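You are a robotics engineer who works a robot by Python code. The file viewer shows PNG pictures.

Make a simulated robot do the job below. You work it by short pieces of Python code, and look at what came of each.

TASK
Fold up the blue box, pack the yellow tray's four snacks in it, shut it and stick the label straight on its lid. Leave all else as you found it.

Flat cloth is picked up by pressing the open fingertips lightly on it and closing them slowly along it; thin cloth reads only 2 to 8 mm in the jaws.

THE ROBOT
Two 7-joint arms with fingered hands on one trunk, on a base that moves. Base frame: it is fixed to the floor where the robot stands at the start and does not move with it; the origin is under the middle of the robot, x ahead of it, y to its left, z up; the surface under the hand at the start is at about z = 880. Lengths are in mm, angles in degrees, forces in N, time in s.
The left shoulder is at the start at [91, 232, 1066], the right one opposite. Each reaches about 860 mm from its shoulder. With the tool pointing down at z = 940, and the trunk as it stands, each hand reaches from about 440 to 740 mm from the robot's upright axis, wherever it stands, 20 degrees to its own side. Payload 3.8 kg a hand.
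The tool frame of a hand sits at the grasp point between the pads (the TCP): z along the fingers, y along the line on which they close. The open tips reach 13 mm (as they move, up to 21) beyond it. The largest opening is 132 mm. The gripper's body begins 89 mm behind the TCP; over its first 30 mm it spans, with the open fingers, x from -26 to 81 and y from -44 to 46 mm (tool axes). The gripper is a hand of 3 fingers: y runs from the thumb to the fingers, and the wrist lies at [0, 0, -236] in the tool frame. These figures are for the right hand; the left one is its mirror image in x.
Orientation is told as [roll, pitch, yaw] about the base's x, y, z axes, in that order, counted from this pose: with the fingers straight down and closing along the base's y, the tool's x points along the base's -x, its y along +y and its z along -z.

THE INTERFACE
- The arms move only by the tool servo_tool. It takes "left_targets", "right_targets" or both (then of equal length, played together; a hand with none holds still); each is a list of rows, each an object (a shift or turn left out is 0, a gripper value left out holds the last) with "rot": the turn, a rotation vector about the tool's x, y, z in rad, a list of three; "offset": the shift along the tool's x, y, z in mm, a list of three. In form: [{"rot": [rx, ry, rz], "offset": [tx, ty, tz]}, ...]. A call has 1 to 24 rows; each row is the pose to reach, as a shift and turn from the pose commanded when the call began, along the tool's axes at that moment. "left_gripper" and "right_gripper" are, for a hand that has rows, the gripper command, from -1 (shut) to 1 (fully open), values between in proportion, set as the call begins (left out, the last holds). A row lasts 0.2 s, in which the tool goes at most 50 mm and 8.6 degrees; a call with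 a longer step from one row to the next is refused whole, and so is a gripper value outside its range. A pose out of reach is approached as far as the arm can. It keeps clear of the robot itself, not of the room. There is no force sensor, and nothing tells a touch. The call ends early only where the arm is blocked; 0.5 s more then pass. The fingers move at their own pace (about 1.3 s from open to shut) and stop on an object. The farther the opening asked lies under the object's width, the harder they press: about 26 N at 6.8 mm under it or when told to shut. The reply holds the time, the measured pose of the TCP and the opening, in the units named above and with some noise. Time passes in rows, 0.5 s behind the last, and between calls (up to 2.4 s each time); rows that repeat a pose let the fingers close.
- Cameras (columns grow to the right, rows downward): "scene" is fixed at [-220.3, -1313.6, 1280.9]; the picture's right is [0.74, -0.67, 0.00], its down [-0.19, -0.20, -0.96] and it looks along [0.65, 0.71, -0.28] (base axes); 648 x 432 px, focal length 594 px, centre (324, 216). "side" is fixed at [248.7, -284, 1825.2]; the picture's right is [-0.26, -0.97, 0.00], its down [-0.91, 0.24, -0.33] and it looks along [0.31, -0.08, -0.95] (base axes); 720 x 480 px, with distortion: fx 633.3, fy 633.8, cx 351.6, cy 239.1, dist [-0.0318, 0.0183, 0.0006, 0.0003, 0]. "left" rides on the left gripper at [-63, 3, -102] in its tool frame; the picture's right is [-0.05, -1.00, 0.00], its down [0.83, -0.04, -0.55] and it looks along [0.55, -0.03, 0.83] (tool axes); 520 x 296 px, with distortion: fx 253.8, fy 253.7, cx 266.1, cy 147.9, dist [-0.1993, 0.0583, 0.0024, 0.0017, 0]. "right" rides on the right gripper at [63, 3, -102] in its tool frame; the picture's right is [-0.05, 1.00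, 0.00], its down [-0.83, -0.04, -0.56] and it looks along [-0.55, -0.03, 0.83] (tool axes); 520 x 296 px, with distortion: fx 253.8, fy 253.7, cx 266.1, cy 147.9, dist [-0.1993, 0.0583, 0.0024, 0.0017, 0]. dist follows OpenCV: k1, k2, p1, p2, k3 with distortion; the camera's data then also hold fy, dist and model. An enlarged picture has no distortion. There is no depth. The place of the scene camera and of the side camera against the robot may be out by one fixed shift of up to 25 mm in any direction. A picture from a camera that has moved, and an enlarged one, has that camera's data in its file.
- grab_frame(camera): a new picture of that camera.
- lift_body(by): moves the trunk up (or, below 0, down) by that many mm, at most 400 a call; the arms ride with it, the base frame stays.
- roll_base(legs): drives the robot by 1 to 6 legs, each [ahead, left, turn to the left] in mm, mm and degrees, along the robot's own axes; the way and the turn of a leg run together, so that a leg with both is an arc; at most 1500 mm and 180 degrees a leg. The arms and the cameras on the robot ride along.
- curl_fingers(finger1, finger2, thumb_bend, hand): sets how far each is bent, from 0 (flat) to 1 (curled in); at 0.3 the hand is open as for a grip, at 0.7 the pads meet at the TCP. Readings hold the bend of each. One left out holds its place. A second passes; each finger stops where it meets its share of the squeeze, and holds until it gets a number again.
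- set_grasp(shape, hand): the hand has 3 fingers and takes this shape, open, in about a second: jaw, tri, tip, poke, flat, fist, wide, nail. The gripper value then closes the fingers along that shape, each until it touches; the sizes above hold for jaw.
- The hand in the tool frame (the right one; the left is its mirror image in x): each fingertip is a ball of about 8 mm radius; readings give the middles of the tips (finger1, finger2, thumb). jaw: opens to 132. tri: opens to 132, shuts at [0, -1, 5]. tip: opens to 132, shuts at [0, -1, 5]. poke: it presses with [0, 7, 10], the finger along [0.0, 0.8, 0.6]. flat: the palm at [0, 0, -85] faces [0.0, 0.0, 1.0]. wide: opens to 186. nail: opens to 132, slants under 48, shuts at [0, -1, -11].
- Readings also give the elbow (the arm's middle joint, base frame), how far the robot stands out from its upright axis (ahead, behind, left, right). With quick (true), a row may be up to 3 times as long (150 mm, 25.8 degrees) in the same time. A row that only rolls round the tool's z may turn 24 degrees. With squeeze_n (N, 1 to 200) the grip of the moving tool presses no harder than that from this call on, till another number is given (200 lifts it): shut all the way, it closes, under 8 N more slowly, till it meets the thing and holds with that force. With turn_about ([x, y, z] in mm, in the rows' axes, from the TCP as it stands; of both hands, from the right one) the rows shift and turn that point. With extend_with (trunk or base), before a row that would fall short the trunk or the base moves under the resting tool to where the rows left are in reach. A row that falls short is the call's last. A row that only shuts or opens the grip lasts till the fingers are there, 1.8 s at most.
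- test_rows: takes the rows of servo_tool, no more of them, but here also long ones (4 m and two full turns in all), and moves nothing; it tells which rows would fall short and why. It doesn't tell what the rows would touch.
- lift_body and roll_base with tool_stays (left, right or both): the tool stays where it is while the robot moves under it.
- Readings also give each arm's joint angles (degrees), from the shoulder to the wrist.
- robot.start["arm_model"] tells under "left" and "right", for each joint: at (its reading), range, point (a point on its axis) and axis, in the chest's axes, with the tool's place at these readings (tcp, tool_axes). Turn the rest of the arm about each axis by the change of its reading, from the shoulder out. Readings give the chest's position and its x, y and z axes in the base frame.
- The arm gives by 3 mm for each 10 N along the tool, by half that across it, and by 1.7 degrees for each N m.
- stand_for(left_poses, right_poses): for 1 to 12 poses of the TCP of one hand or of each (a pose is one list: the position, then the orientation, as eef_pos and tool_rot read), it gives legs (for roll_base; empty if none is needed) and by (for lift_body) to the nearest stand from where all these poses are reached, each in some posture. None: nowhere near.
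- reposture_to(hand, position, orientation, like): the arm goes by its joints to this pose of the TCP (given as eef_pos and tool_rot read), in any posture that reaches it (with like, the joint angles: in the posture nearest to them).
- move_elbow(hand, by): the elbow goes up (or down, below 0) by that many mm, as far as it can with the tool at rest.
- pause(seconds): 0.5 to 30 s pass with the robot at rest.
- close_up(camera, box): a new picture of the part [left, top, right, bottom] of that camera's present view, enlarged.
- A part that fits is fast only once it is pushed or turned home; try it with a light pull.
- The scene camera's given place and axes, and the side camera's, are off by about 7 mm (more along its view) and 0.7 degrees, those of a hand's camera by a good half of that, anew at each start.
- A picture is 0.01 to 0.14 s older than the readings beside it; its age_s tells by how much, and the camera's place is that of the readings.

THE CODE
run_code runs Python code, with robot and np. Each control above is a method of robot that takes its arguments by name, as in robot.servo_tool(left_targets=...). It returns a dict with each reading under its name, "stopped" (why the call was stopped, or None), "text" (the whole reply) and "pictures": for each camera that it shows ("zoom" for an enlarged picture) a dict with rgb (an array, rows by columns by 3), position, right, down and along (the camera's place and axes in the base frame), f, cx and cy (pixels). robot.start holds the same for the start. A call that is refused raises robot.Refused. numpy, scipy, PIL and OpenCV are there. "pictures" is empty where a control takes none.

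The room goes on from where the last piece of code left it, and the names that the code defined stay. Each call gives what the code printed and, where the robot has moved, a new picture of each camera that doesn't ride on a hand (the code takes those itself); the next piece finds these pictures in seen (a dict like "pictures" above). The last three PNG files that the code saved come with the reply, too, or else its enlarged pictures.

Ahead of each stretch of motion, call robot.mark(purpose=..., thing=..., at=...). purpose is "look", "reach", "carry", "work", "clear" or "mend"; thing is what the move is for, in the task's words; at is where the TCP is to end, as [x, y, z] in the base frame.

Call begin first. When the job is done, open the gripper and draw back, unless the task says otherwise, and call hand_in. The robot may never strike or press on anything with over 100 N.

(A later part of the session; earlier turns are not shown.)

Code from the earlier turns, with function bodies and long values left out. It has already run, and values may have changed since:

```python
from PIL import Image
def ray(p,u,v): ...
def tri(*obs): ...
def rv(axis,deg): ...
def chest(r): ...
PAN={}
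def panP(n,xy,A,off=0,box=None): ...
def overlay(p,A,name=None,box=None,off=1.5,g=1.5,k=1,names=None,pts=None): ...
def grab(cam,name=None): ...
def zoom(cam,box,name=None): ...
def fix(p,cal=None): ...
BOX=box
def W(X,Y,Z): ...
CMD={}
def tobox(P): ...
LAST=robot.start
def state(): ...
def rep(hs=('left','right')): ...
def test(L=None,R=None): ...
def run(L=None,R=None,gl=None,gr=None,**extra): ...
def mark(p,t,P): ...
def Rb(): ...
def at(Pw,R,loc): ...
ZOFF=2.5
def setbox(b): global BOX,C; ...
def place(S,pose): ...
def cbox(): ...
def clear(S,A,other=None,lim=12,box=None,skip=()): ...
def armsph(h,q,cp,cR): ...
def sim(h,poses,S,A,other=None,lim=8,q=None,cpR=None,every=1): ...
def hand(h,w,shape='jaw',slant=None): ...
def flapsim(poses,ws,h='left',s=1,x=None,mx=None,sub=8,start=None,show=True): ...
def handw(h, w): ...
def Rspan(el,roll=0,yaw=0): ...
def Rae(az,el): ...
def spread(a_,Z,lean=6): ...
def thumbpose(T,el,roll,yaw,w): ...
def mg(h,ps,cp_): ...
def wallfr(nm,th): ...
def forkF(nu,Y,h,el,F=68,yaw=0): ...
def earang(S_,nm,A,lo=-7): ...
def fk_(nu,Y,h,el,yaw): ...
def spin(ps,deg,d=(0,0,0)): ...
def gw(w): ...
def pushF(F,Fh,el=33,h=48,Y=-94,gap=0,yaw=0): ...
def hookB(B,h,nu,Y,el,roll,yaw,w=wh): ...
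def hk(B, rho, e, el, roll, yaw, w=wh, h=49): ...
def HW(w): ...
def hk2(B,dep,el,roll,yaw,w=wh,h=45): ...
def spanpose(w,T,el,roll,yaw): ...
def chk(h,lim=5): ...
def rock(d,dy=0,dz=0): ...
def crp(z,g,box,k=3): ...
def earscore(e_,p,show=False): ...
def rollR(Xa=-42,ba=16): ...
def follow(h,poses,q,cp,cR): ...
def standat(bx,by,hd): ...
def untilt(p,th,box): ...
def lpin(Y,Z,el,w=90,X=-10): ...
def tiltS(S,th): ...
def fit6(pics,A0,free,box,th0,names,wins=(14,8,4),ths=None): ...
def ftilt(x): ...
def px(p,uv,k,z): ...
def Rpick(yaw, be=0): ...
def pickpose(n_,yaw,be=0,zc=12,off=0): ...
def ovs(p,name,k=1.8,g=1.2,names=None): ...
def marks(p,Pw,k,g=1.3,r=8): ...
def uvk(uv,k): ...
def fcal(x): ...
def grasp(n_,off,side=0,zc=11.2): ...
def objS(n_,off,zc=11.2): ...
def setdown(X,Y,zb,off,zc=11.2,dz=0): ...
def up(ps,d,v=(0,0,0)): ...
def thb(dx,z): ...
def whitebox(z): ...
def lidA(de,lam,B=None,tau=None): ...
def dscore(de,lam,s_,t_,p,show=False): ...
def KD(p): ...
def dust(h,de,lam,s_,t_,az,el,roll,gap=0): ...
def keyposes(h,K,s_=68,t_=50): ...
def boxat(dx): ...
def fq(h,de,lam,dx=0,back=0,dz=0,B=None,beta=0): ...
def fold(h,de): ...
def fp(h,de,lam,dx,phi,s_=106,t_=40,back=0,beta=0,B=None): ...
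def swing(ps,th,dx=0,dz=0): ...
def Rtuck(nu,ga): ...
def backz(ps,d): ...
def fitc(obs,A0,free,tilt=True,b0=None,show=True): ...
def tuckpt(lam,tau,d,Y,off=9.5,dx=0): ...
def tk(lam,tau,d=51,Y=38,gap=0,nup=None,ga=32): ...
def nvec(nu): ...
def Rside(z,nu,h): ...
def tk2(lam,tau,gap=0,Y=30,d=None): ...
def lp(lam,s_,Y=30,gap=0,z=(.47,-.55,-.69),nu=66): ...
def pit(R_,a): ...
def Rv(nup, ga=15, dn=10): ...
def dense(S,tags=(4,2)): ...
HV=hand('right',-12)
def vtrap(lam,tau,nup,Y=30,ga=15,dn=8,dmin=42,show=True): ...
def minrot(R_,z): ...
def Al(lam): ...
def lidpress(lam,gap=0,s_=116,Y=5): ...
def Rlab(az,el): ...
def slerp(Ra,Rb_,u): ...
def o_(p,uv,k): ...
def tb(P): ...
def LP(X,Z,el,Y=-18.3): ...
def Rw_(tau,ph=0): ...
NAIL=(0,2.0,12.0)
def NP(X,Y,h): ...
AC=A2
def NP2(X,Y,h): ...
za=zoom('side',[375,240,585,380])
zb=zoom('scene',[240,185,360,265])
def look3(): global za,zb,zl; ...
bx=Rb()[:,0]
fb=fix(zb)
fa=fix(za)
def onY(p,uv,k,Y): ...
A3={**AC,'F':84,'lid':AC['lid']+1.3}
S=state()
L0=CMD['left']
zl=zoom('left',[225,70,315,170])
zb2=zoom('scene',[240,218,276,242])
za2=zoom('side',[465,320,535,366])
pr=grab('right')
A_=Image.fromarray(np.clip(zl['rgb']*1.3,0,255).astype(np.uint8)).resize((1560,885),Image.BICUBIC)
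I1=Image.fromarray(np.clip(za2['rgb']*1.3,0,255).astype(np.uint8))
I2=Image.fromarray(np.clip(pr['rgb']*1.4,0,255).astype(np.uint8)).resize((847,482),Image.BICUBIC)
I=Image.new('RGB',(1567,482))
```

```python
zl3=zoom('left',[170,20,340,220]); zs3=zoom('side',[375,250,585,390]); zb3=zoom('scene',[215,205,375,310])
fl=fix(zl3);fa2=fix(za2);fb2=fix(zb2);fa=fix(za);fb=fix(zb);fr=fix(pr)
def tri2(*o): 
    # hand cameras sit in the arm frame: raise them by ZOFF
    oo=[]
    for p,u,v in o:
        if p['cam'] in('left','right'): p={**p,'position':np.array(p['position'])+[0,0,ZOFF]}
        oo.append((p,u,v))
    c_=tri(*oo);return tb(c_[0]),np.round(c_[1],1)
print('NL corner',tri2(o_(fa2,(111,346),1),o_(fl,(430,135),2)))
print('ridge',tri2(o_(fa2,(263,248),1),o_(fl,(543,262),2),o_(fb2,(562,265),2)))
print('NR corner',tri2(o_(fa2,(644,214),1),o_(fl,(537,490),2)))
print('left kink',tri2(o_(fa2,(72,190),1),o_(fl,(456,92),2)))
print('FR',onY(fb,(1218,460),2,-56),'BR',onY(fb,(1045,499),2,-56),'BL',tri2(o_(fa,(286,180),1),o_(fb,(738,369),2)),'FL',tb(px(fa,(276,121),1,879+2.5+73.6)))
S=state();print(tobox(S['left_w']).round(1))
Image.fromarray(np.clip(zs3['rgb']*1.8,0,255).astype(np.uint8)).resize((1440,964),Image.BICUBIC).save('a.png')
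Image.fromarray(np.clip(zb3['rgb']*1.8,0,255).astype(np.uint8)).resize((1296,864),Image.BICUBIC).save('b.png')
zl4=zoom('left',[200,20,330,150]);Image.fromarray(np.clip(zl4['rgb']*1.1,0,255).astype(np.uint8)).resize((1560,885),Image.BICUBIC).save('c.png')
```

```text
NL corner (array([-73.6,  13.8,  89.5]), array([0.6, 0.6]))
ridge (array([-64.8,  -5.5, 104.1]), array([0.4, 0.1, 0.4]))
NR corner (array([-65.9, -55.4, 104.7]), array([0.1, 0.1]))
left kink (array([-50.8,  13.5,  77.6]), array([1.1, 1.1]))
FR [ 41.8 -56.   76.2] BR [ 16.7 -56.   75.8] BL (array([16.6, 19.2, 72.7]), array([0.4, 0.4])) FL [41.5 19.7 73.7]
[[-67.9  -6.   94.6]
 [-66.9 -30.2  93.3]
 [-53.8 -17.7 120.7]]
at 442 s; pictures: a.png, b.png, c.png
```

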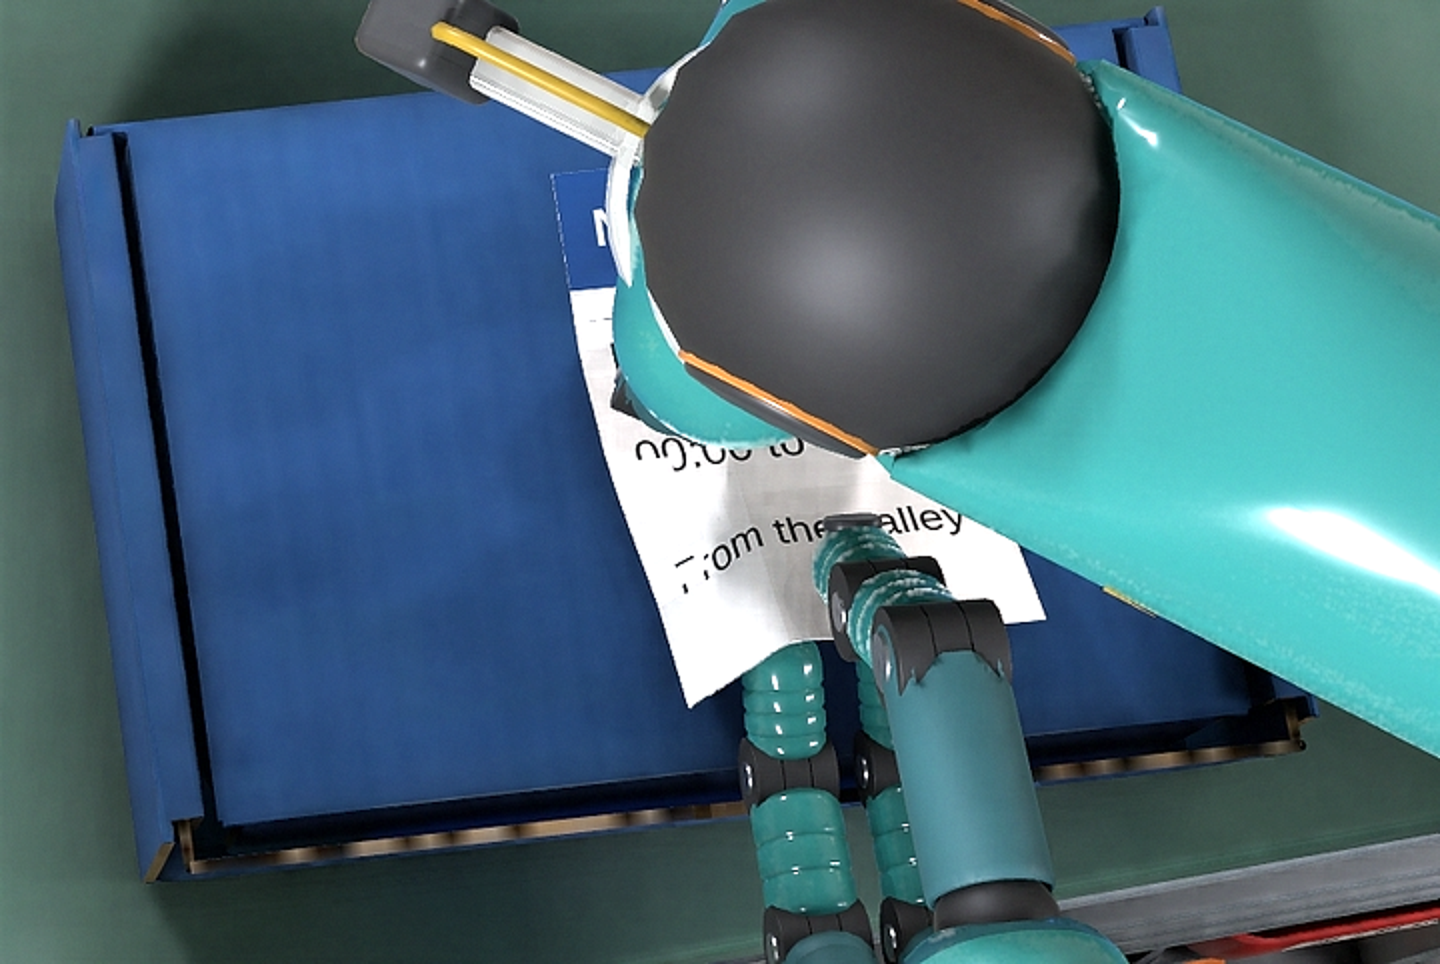

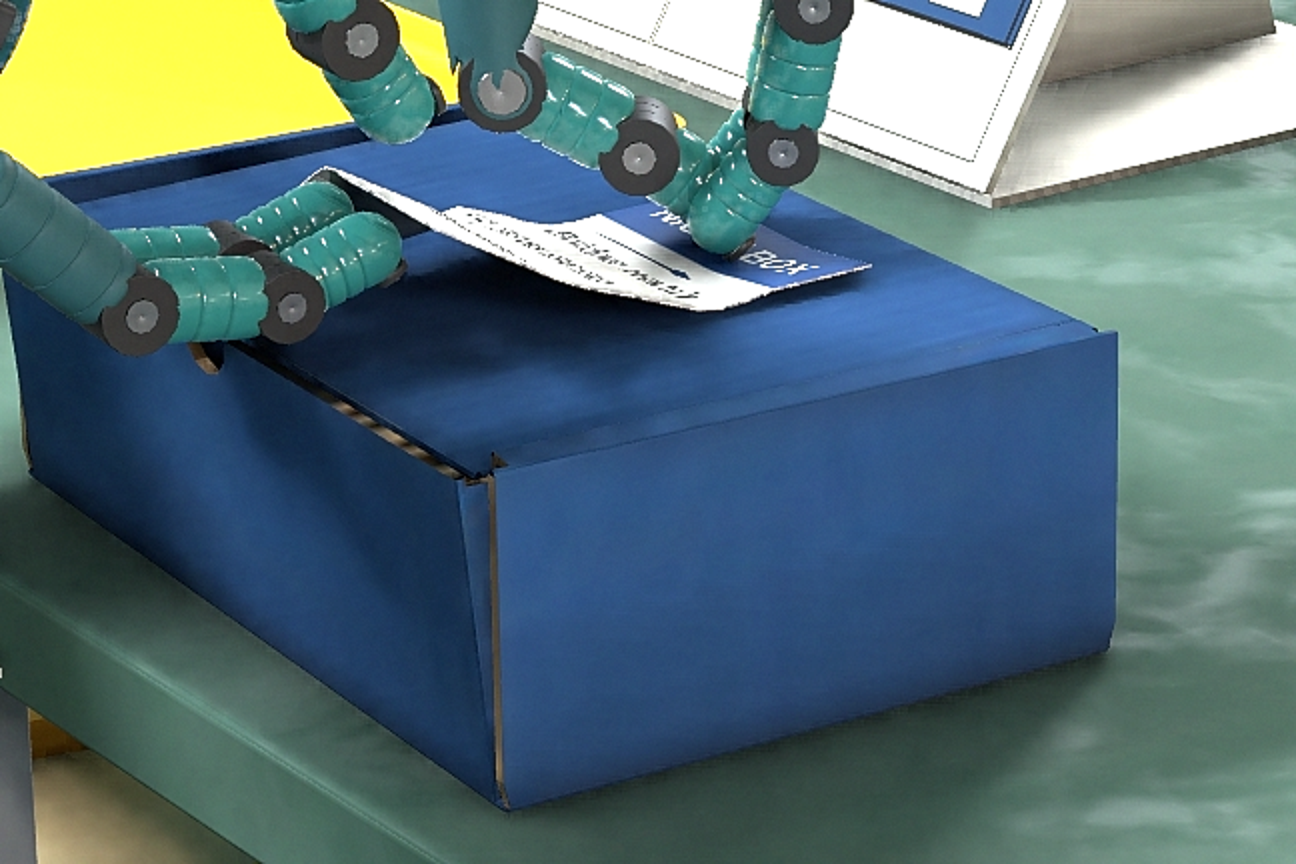

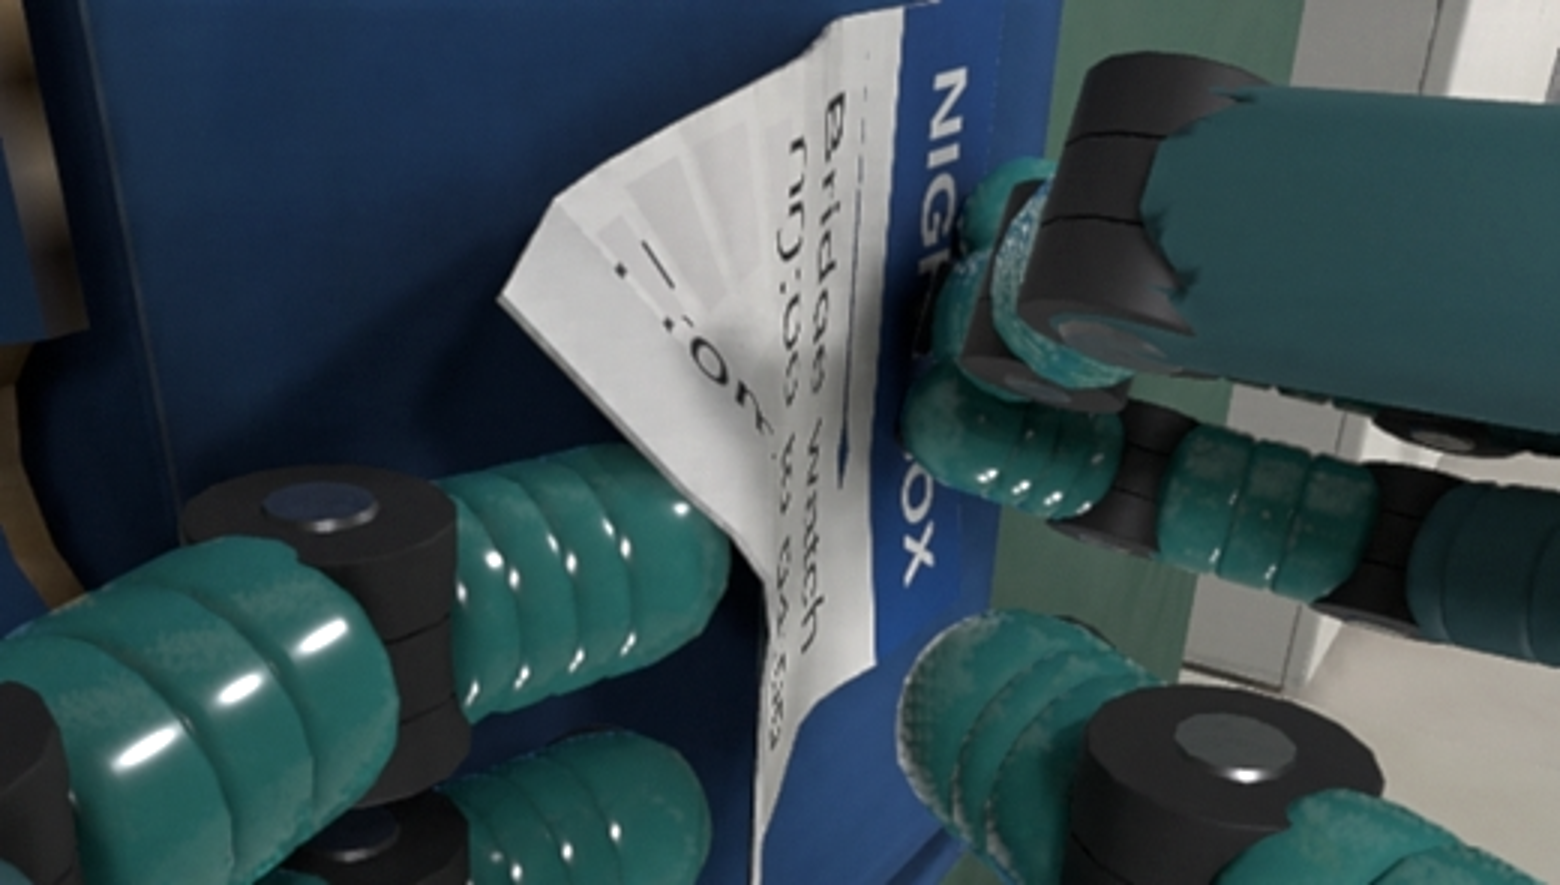

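```python
print('left edge',[onY(fb,u,2,18.5).tolist() for u in ((738,369),(650,387),(570,375),(485,357),(460,364))])
L0=CMD['left'];by=Rb()[:,1]
LW=[up(L0,-3*u,-11*u*bx-3*u*by) for u in np.linspace(0,1,13)[1:]]
R0_=CMD['right']
RW=[up(R0_,-1.5*min(1,u*3),-11*u*bx) for u in np.linspace(0,1,13)[1:]]
RW=[up(R0_,-1.5)]
mark('mend','label',LW[-1][0])
r=run(L=LW,R=RW)
rep(); look3()
```

```text
left edge [[16.6, 18.5, 73.0], [3.6, 18.5, 72.9], [-7.9, 18.5, 76.5], [-20.0, 18.5, 81.1], [-23.6, 18.5, 80.8]]
NOTE ["left joints allow a turn about the tool's z of: [310.0, -100.0]", "right joints allow a turn about the tool's z of: [280.0, -80.0]"]
t 445.5 stopped None base [-218.4, -452.2, -2.8] chest [-175.2, -454.5, 1063.5]
left tcp [ 335.4 -529.7  986.2] rpy [-61.1  -0.2  79.2] lag [ 0.5 -0.3 -0.4] rotlag [ 0.2 -0.1 -0.1] w 13.3 jaw [0.66, 0.66, 0.66]
   q [ 139.   40.  -96.  119. -135.   84.  111.] elbow [182.0, -212.2, 1202.2] tips [[-11.9, 14.7, 4.5], [12.3, 15.0, 6.5], [-0.6, -15.1, 4.6]] 
   tips in box [[-80.2, -9.4, 92.3], [-79.3, -33.6, 91.0], [-66.0, -21.2, 118.3]]
right tcp [ 440.1 -539.3  965.4] rpy [  17.2    0.6 -129.4] lag [-0.3  3.2  7.3] rotlag [ 0.3 -0.5 -0.2] w 0.2 wide [0.74, 0.74, 0.73]
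   q [ 141.   34. -106.   58.  -72.   82.  -94.] elbow [159.9, -692.6, 1205.1] tips [[11.3, -1.3, 2.7], [-11.9, 0.5, 3.4], [0.3, -2.2, 0.9]] 
   tips in box [[32.8, -4.1, 83.7], [22.8, -25.1, 83.3], [26.1, -12.9, 85.0]]
at 446 s; pictures: scene, side, a.png, b.png, c.png
```

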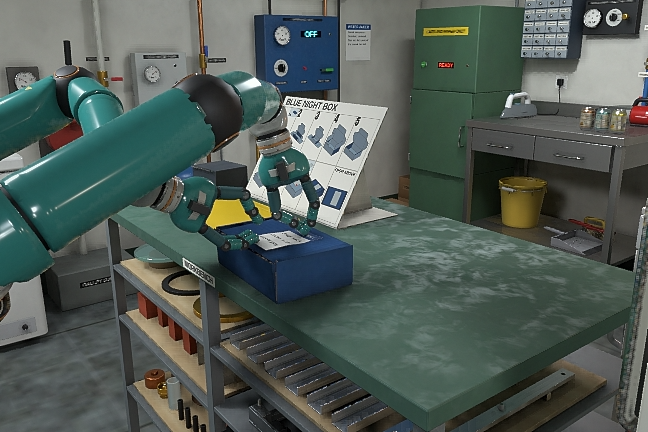

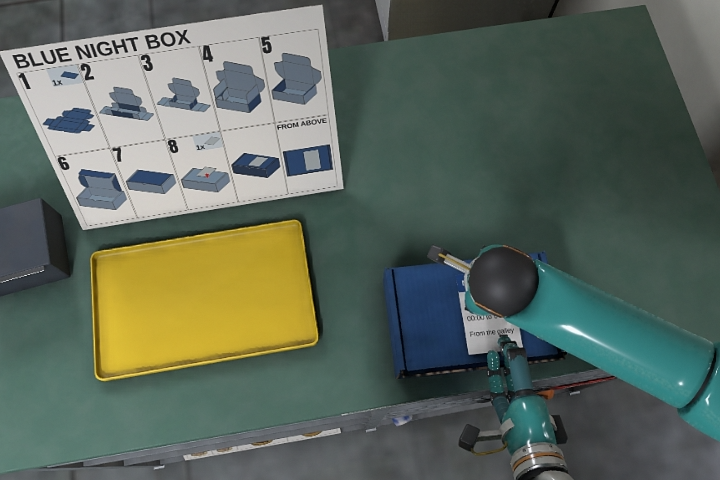

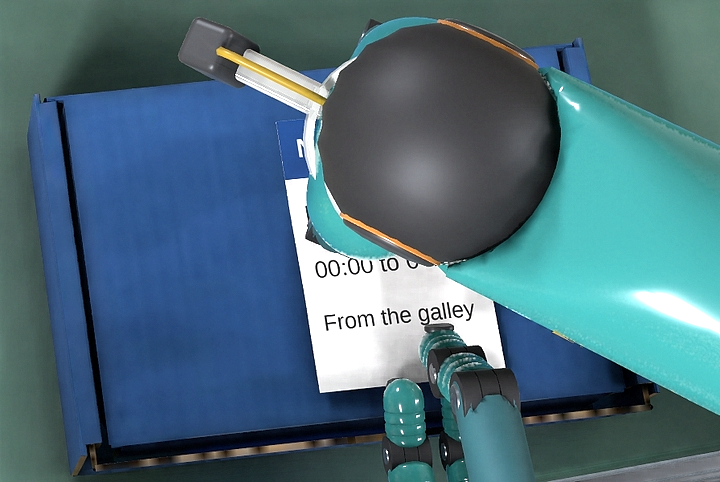

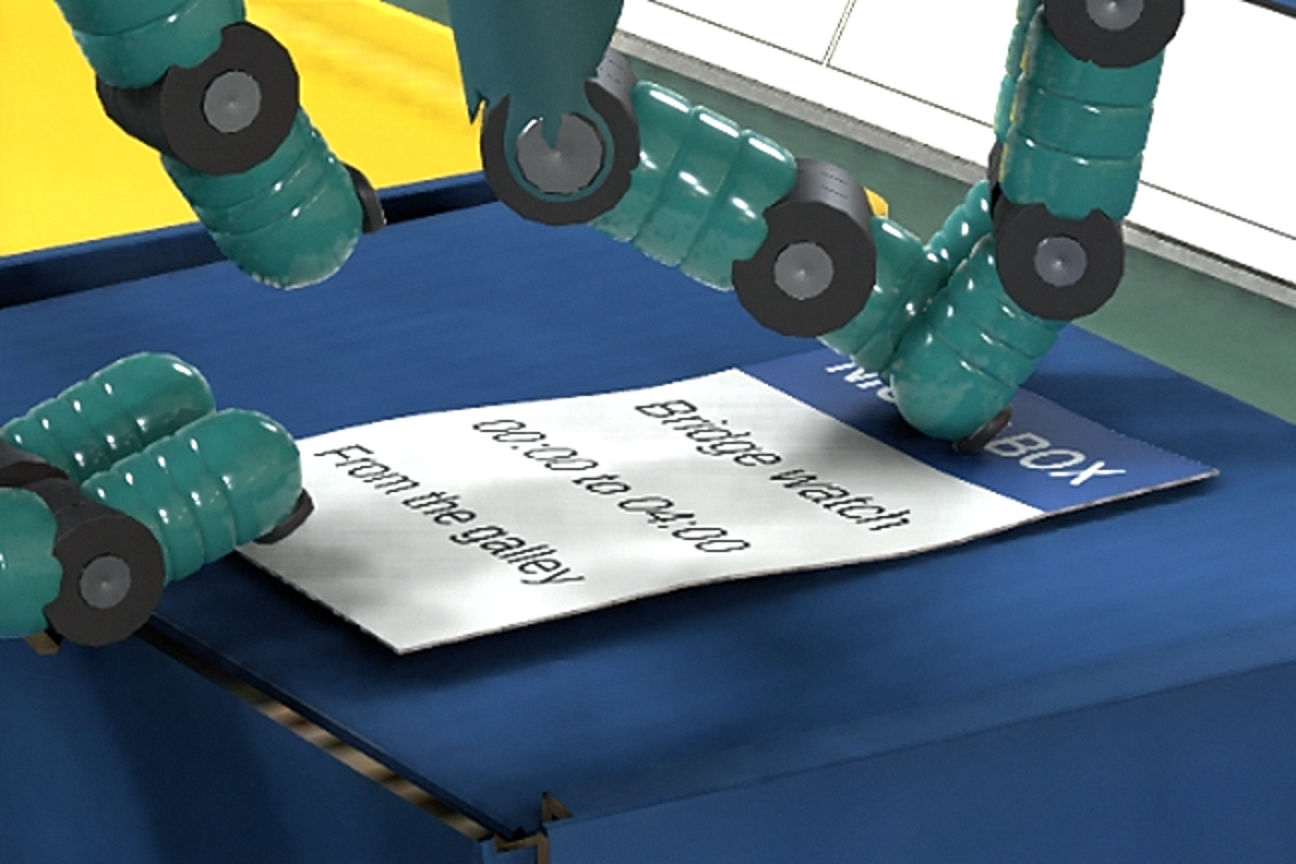

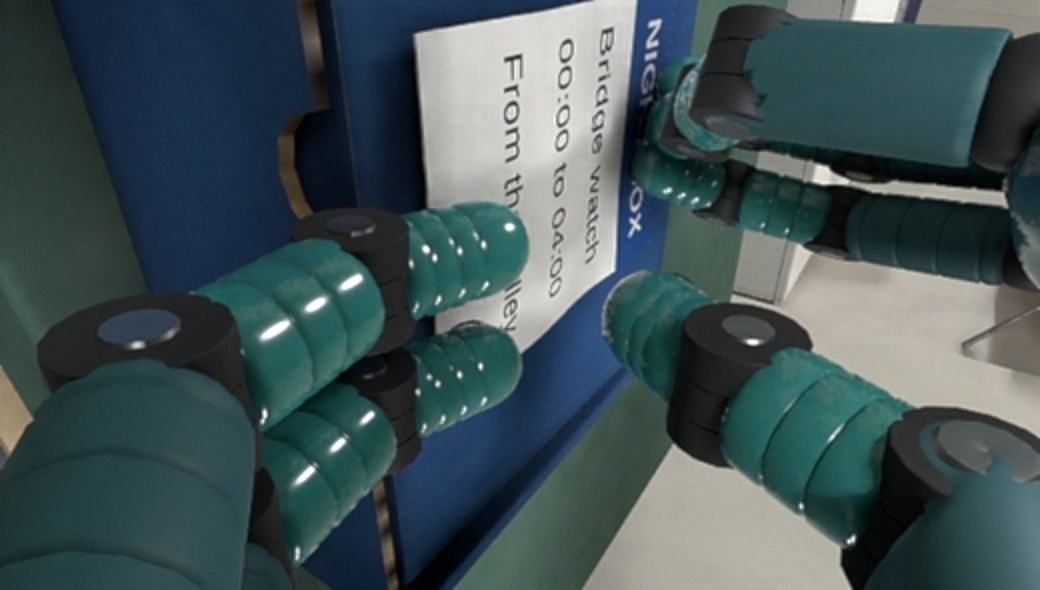

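```python
f3=fix(zs3);fb3=fix(zb3);fa=fix(za);fb=fix(zb)
obs=[(f3,2,'oL',(-75.3,187),(165,843),0),(f3,2,'oL',(-75.3,115.5),(149,880),0),(f3,2,'oL',(75.3,187),(74,121),0),(f3,2,'oR',(75.3,-187),(1160,8),0),
(f3,2,'lid',(289,105),(220,826),-1.5),(f3,2,'lid',(145,105),(128,131),-1.5),(f3,2,'lid',(145,-105),(1112,30),-1.5),(f3,2,'F',(-144.5,113),(192,865),0),(f3,2,'F',(-144.5,-113),(1299,746),0),
(fb3,2,'oR',(-75.3,-187),(492,478),0),(fb3,2,'oR',(-75.3,-115.5),(506,806),0),(fb3,2,'oR',(75.3,-187),(1114,333),0),(fb3,2,'F',(-144.5,-113),(458,482),0),(fb3,2,'lid',(289,-105),(478,474),-1.5),(fb3,2,'oL',(-75.3,115.5),(28,468),0)]
b3,A3=fitc(obs,AC,['F','B','lid'],tilt=False,b0=BOX)
setbox(b3);AC=A3
print('lid top corners',tobox(panP('lid',PAN['lid'][3],AC,-1.5,cbox())).round(1))
print('label: FL',tb(px(fa,(276,121),1,879+2.5+73.6)),'NL',tb(px(fa,(319,393),1,879+2.5+70.8)),'NRish',tb(px(fa,(505,366),1,879+2.5+72)))
print('right edge',[onY(fb,u,2,-57.5).tolist() for u in ((400,652),(550,620),(690,582),(800,571),(950,543),(1045,514),(1218,470))])
S=rep()
for X,Y in ((-75.3,117),(-75.3,-117)):
    P=W(X,Y,0); print('front corner to bench edge',P[0]-(294+0.1*(P[1]+580)))
overlay(f3,AC,'a.png',off=0,g=1.8,k=2,names=['F','lid','oL','oR']);
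```

```text
c [ 405.1 -517.8  882.9] yaw/roll/pitch [-8.9  0.1 -0.1] {'F': np.float64(84.3), 'B': np.float64(92.5), 'lid': np.float64(89.5)} lam -2.0 res [1.6 0.6 0.9 1.2 0.3 0.2 0.3 1.  0.9 1.  1.2 0.4 0.2 0.6 0.9]
lid top corners [[  70.8  105.    73.9]
 [ -73.1  105.    69. ]
 [ -73.1 -105.    69. ]
 [  70.8 -105.    73.9]]
label: FL [52.1 17.9 73.7] NL [-61.4  18.6  70.9] NRish [-59.  -57.7  72.1]
right edge [[-61.7, -57.5, 73.8], [-41.8, -57.5, 73.8], [-22.8, -57.5, 74.8], [-7.7, -57.5, 73.3], [13.3, -57.5, 72.8], [26.9, -57.5, 73.9], [52.2, -57.5, 74.8]]
t 445.5 stopped None base [-218.4, -452.2, -2.8] chest [-175.2, -454.5, 1063.5]
left tcp [ 335.4 -529.7  986.2] rpy [-61.1  -0.2  79.2] lag [ 0.5 -0.3 -0.4] rotlag [ 0.2 -0.1 -0.1] w 13.3 jaw [0.66, 0.66, 0.66]
   q [ 139.   40.  -96.  119. -135.   84.  111.] elbow [182.0, -212.2, 1202.2] tips [[-11.9, 14.7, 4.5], [12.3, 15.0, 6.5], [-0.6, -15.1, 4.6]] 
   tips in box [[-69.8, -10.5, 92.3], [-69.0, -34.7, 91.0], [-55.7, -22.3, 118.3]]
right tcp [ 440.1 -539.3  965.4] rpy [  17.2    0.6 -129.4] lag [-0.3  3.2  7.3] rotlag [ 0.3 -0.5 -0.2] w 0.2 wide [0.74, 0.74, 0.73]
   q [ 141.   34. -106.   58.  -72.   82.  -94.] elbow [159.9, -692.6, 1205.1] tips [[11.3, -1.3, 2.7], [-11.9, 0.5, 3.4], [0.3, -2.2, 0.9]] 
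   tips in box [[43.3, -5.8, 83.7], [33.2, -26.8, 83.3], [36.5, -14.6, 85.0]]
front corner to bench edge 35.80589314636643
front corner to bench edge 22.76445353561445
at 446 s; pictures: a.png
```

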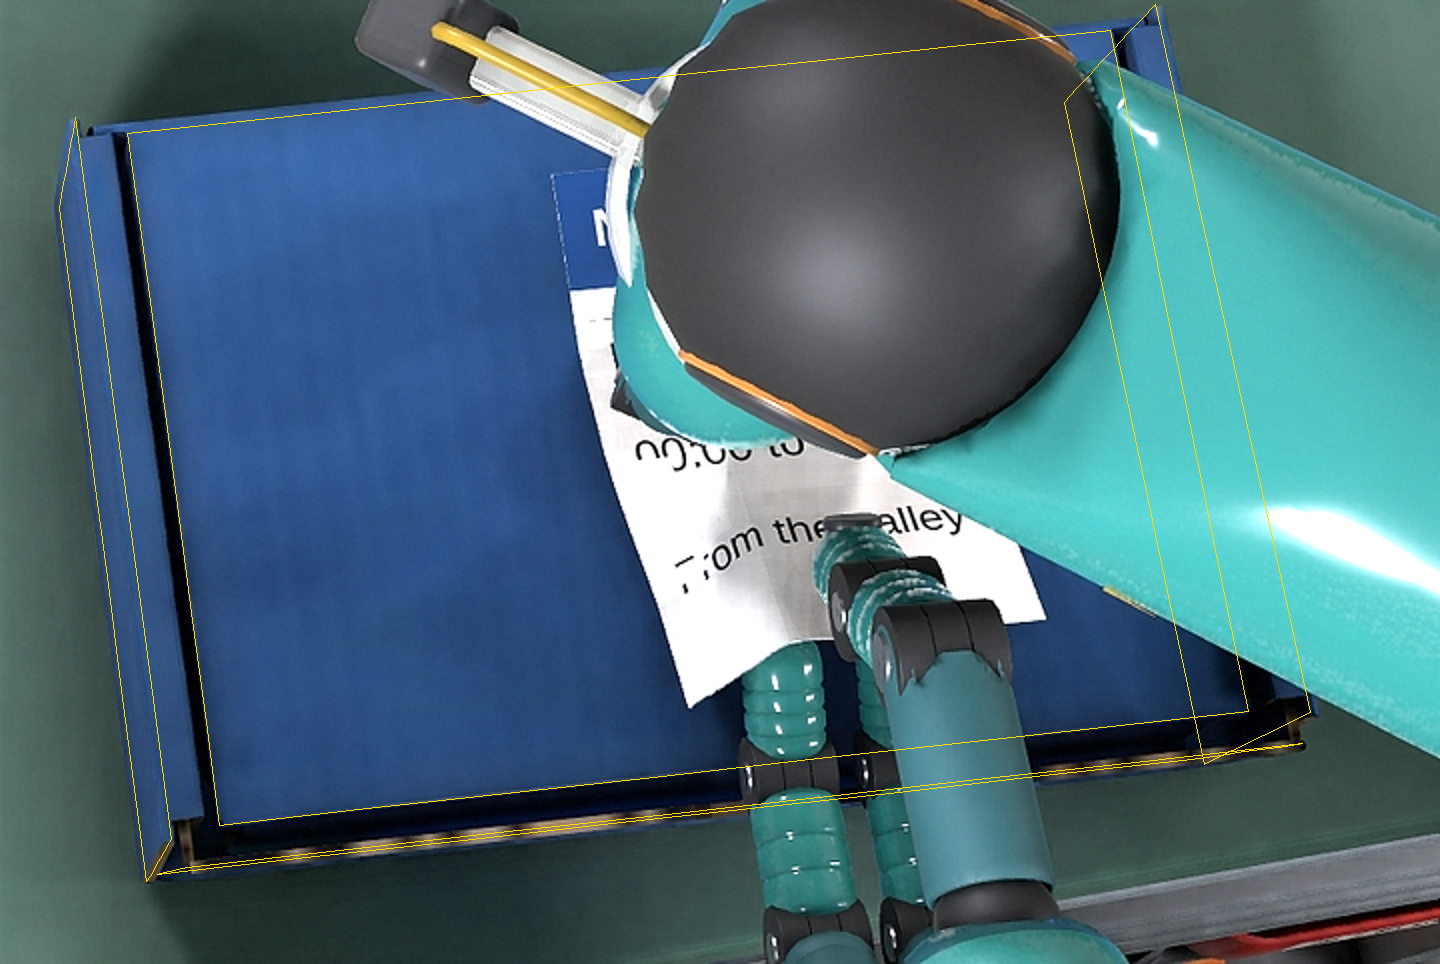

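```python
bx=Rb()[:,0];by=Rb()[:,1]
RLc=CMD['left'][1];FT=(0,14.8,5.3)
def FP(X,Y,Z): return at(W(X,Y,Z),RLc,FT)
print(tobox(CMD['left'][0]+RLc@np.array(FT)))
LW=[FP(-80,-24,92),FP(-93,-28,86),FP(-98,-33,73),FP(-96,-35,63.5),FP(-91,-35,62),FP(-86,-35,62),FP(-82,-35,62),FP(-79,-35,62)]
S=state();othR=np.vstack([place(HV,S['right']),armsph('right',np.array(LAST['right_joint angles'],float),*chest(LAST))])
ql=sim('left',LW,hand('left',13),AC,other=othR,lim=5)
test(L=LW)
```

```text
[-70.1 -22.2  92.3]
l 0 [-77. -24. 108.] [ 137   40  -93  120 -135   87  111]  
l 1 [-90. -28. 102.] [ 136   38  -92  122 -136   89  113]  
l 2 [-95. -33.  89.] [ 136   37  -93  122 -137   90  115]  
l 3 [-93. -35.  79.] [ 135   36  -94  122 -138   90  115]  
l 4 [-88. -35.  78.] [ 135   36  -95  121 -139   89  115]  F:f1 0.5
l 5 [-83. -35.  78.] [ 135   36  -95  120 -139   88  114]  F:f1 -3.7, F:fing 1.7, tuck:f1 2.4
l 6 [-79. -35.  78.] [ 134   36  -95  119 -139   88  114]  F:f1 -7.7, F:fing -2.3, lid:f1 1.7, tuck:f1 -1.6, tuck:fing 5.0
l 7 [-76. -35.  78.] [ 134   36  -95  119 -139   87  113]  F:f1 -7.8, F:fing -5.3, lid:f1 -1.0, lid:fing 4.1, tuck:f1 -3.4, tuck:fing 2.0
8 rows: every row is in reach
left fingertips at the last pose, as now bent (base frame): [[324.0, -528.0, 941.0], [320.0, -552.0, 940.0], [335.0, -542.0, 967.0]]
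at 446 s; pictures: scene, side
```

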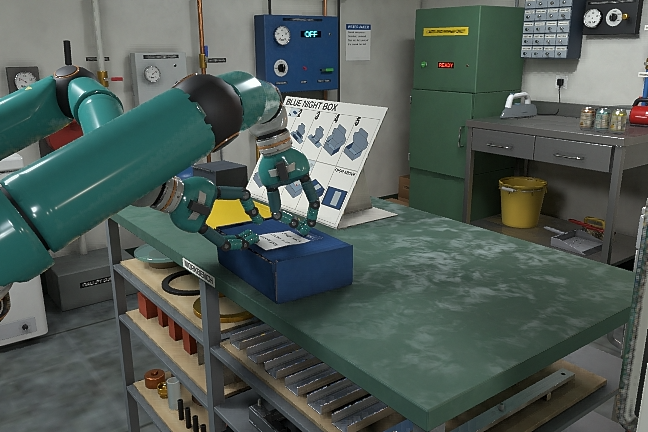

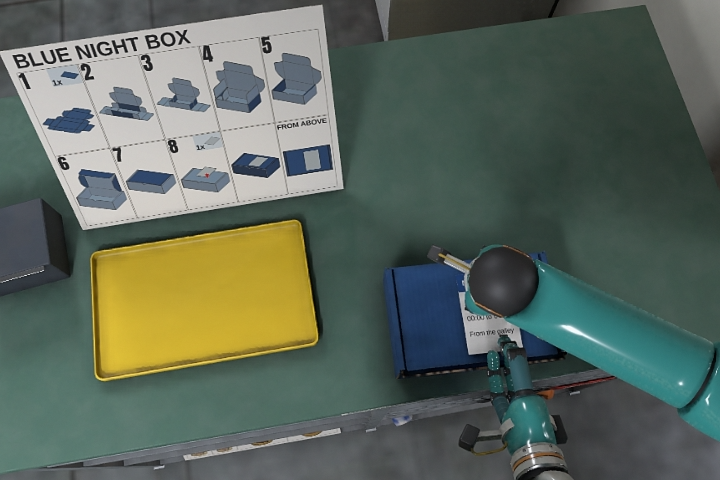

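```python
mark('mend','front wall of the blue box',LW[-1][0])
r=run(L=LW)
rep()
za=zoom('side',[375,250,585,390]); zb=zoom('scene',[215,205,375,310])
Image.fromarray(np.clip(za['rgb']*1.8,0,255).astype(np.uint8)).resize((1440,964),Image.BICUBIC).save('a.png')
Image.fromarray(np.clip(zb['rgb']*1.8,0,255).astype(np.uint8)).resize((1296,864),Image.BICUBIC).save('b.png')
```

```text
NOTE ["left joints allow a turn about the tool's z of: [310.0, -90.0]"]
t 447.6 stopped None base [-218.4, -452.2, -2.8] chest [-175.4, -454.8, 1066.5]
left tcp [ 320.9 -539.5  954.8] rpy [-60.9  -0.2  79.4] lag [-3.2  1.1 -1.6] rotlag [0.2 0.1 0.1] w 13.6 jaw [0.66, 0.66, 0.66]
   q [ 136.   35.  -97.  119. -138.   86.  116.] elbow [186.0, -237.7, 1186.1] tips [[-12.1, 15.4, 4.8], [12.3, 15.0, 6.5], [-0.6, -15.1, 4.6]] 
   tips in box [[-82.7, -22.2, 60.2], [-81.8, -46.6, 59.6], [-68.4, -34.2, 86.9]]
right tcp [ 440.9 -540.7  966.3] rpy [  17.3    0.5 -129.4] lag [0.5 1.8 8.2] rotlag [ 0.2 -0.5 -0.2] w 0.2 wide [0.74, 0.74, 0.73]
   q [ 141.   33. -106.   58.  -73.   82.  -94.] elbow [161.1, -691.1, 1206.6] tips [[11.8, -0.1, 3.4], [-11.9, 0.5, 3.4], [0.3, -2.2, 0.9]] 
   tips in box [[45.7, -7.4, 84.3], [34.2, -28.1, 84.2], [37.5, -15.9, 85.9]]
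at 448 s; pictures: scene, side, a.png, b.png
```

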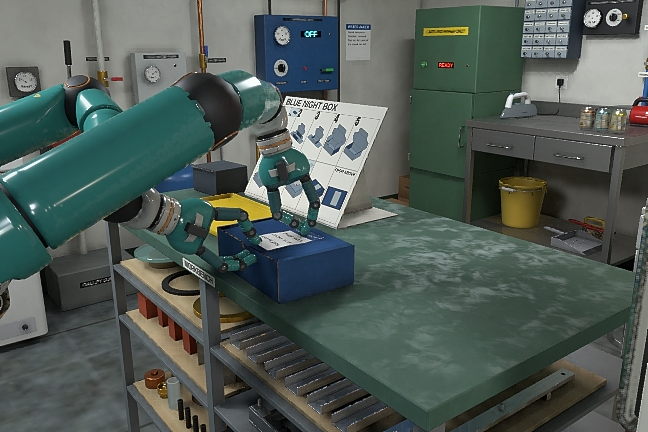

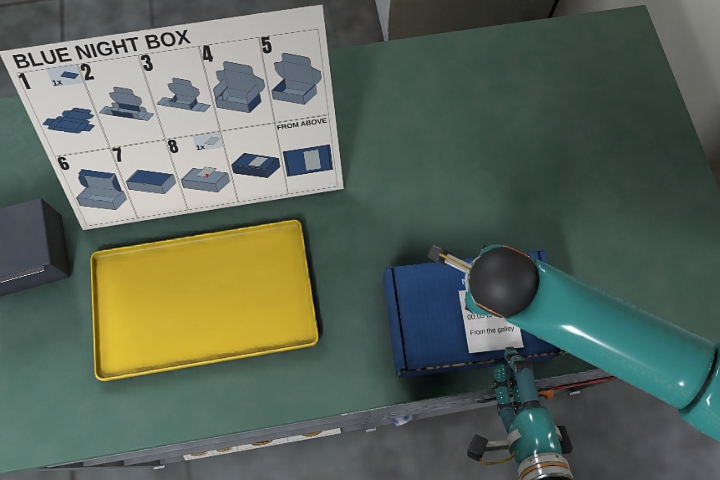

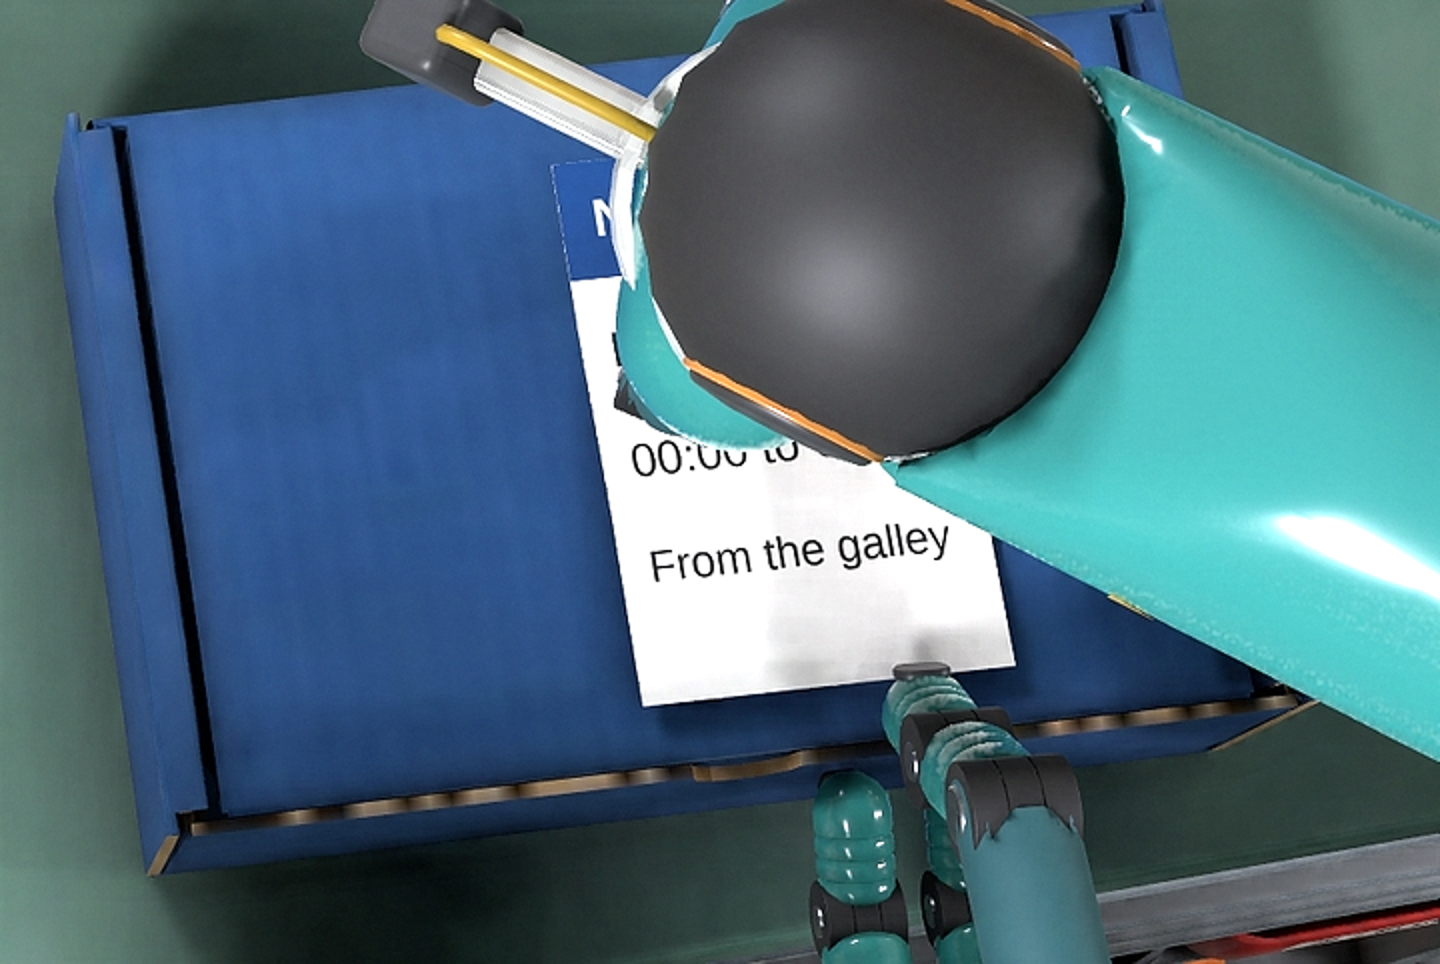

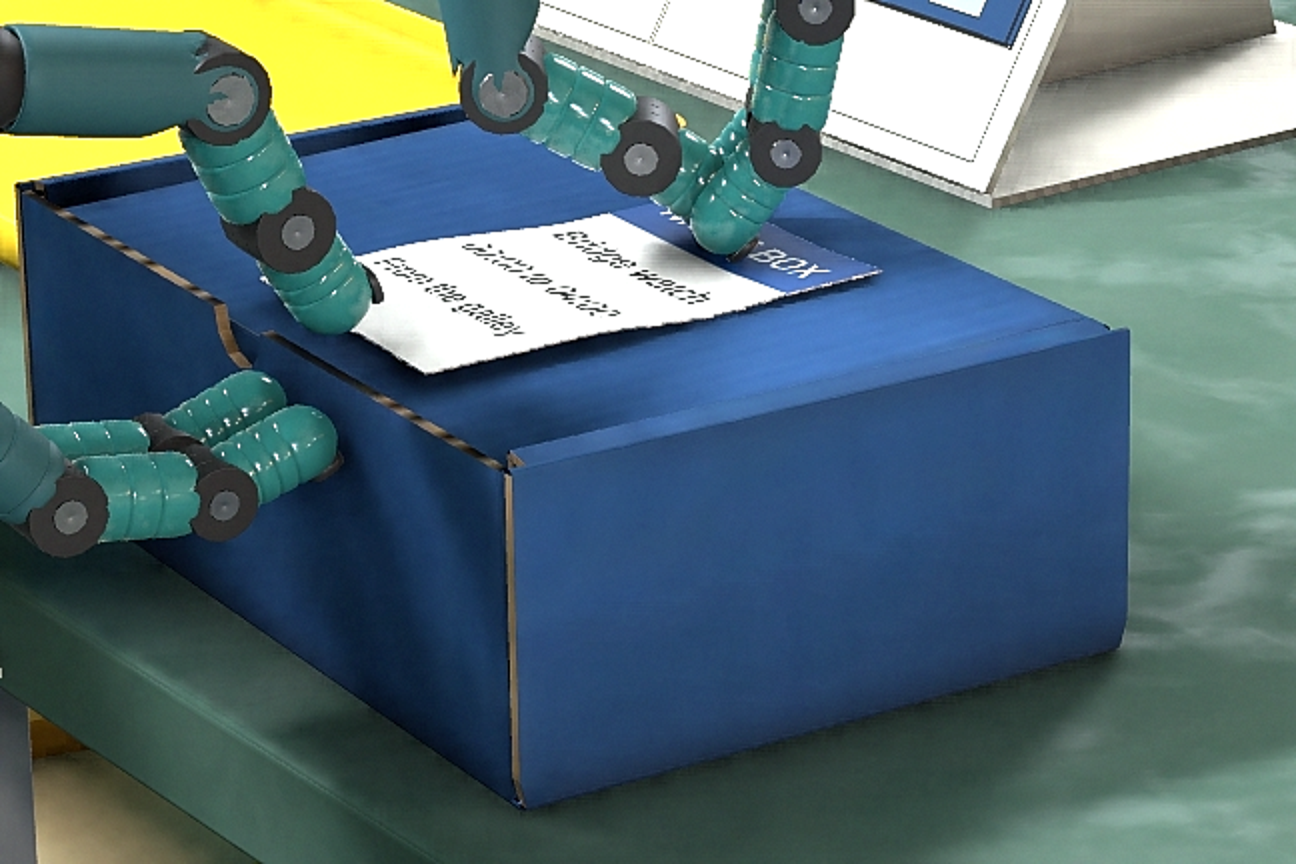

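```python
fa=fix(za);fb=fix(zb)
obs=[(fa,2,'oL',(-75.3,187),(173,837),0),(fa,2,'oL',(-75.3,115.5),(152,875),0),(fa,2,'oL',(75.3,187),(72,115),0),(fa,2,'oR',(-75.3,-115.5),(1211,748),0),
(fa,2,'lid',(289,105),(222,815),-1.5),(fa,2,'lid',(145,105),(128,127),-1.5),(fa,2,'lid',(145,-105),(1110,14),-1.5),(fa,2,'F',(-144.5,113),(192,829),0),
(fb,2,'oR',(-75.3,-187),(508,474),0),(fb,2,'oR',(-75.3,-115.5),(521,804),0),(fb,2,'oR',(75.3,-187),(1127,329),0),(fb,2,'F',(-144.5,-113),(501,468),0),(fb,2,'oL',(-75.3,187),(20,187),0)]
b3,A3=fitc(obs,{**AC,'F':89},['F','B','lid'],tilt=False,b0=BOX); setbox(b3);AC=A3; bx=Rb()[:,0];by=Rb()[:,1]
print('label FL',tb(px(fa,(551,166),2,879+2.5+73.6)),'NL',tb(px(fa,(643,706),2,879+2.5+72)),'NR',tb(px(fa,(1015,664),2,879+2.5+73)))
RWI2=CMD['right'][1]
def NP3(X,Y,h=-5): return at(W(X,Y-1.5,71.5+0.034*X+h+2.2),RWI2,NAIL)
print('nail cmd now',tobox(CMD['right'][0]+RWI2@np.array(NAIL)))
RW=[NP3(36,-19.5,-6.5),NP3(27,-19.7,-5.5),NP3(16,-19.7),NP3(5,-19.7)]
LW=[up(CMD['left'],0,-8*bx)]
mark('work','label',RW[-1][0])
r=run(L=LW,R=RW)
rep()
za=zoom('side',[375,250,585,390]); zb=zoom('scene',[215,205,375,310])
overlay(fix(za),AC,'a.png',off=0,g=1.8,k=1,names=['F','lid','oL','oR'])
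Image.fromarray(np.clip(zb['rgb']*1.8,0,255).astype(np.uint8)).resize((1296,864),Image.BICUBIC).save('b.png')
```

```text
c [ 407.2 -518.9  882.8] yaw/roll/pitch [-8.4 -0.1  0. ] {'F': np.float64(89.1), 'B': np.float64(92.4), 'lid': np.float64(90.9)} lam -3.3 res [1.3 0.2 0.9 0.7 0.8 0.4 0.3 0.6 0.8 0.7 0.5 0.7 0.8]
label FL [51.7 18.3 73.8] NL [-61.4  18.9  72.2] NR [-62.  -57.   73.2]
nail cmd now [ 41.  -21.4  68.3]
NOTE ["left joints allow a turn about the tool's z of: [310.0, -90.0]", "right joints allow a turn about the tool's z of: [270.0, -80.0]"]
t 448.8 stopped None base [-218.4, -452.2, -2.8] chest [-173.8, -454.8, 1064.1]
left tcp [ 315.5 -539.3  954.3] rpy [-61.1  -0.2  79.3] lag [-0.7  0.2 -2.1] rotlag [ 0.2 -0.1  0. ] w 12.3 jaw [0.66, 0.66, 0.66]
   q [ 137.   35.  -98.  120. -138.   87.  117.] elbow [184.2, -240.2, 1188.4] tips [[-12.1, 15.4, 4.8], [12.6, 13.8, 6.2], [-0.6, -15.1, 4.6]] 
   tips in box [[-90.4, -21.3, 59.7], [-89.4, -46.0, 60.3], [-76.4, -33.5, 86.5]]
right tcp [ 406.6 -534.1  965.2] rpy [  17.6    0.5 -129.3] lag [1.8 3.  6.6] rotlag [ 0.  -0.8 -0.1] w 0.2 wide [0.73, 0.73, 0.73]
   q [ 144.   37. -106.   70.  -73.   81.  -86.] elbow [149.3, -709.7, 1224.0] tips [[11.8, -0.1, 3.4], [-11.6, 1.1, 4.3], [0.1, -0.9, 1.4]] 
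   tips in box [[8.5, -5.5, 83.2], [-2.3, -26.3, 82.5], [1.4, -14.8, 84.8]]
at 449 s; pictures: scene, side, a.png, b.png
```

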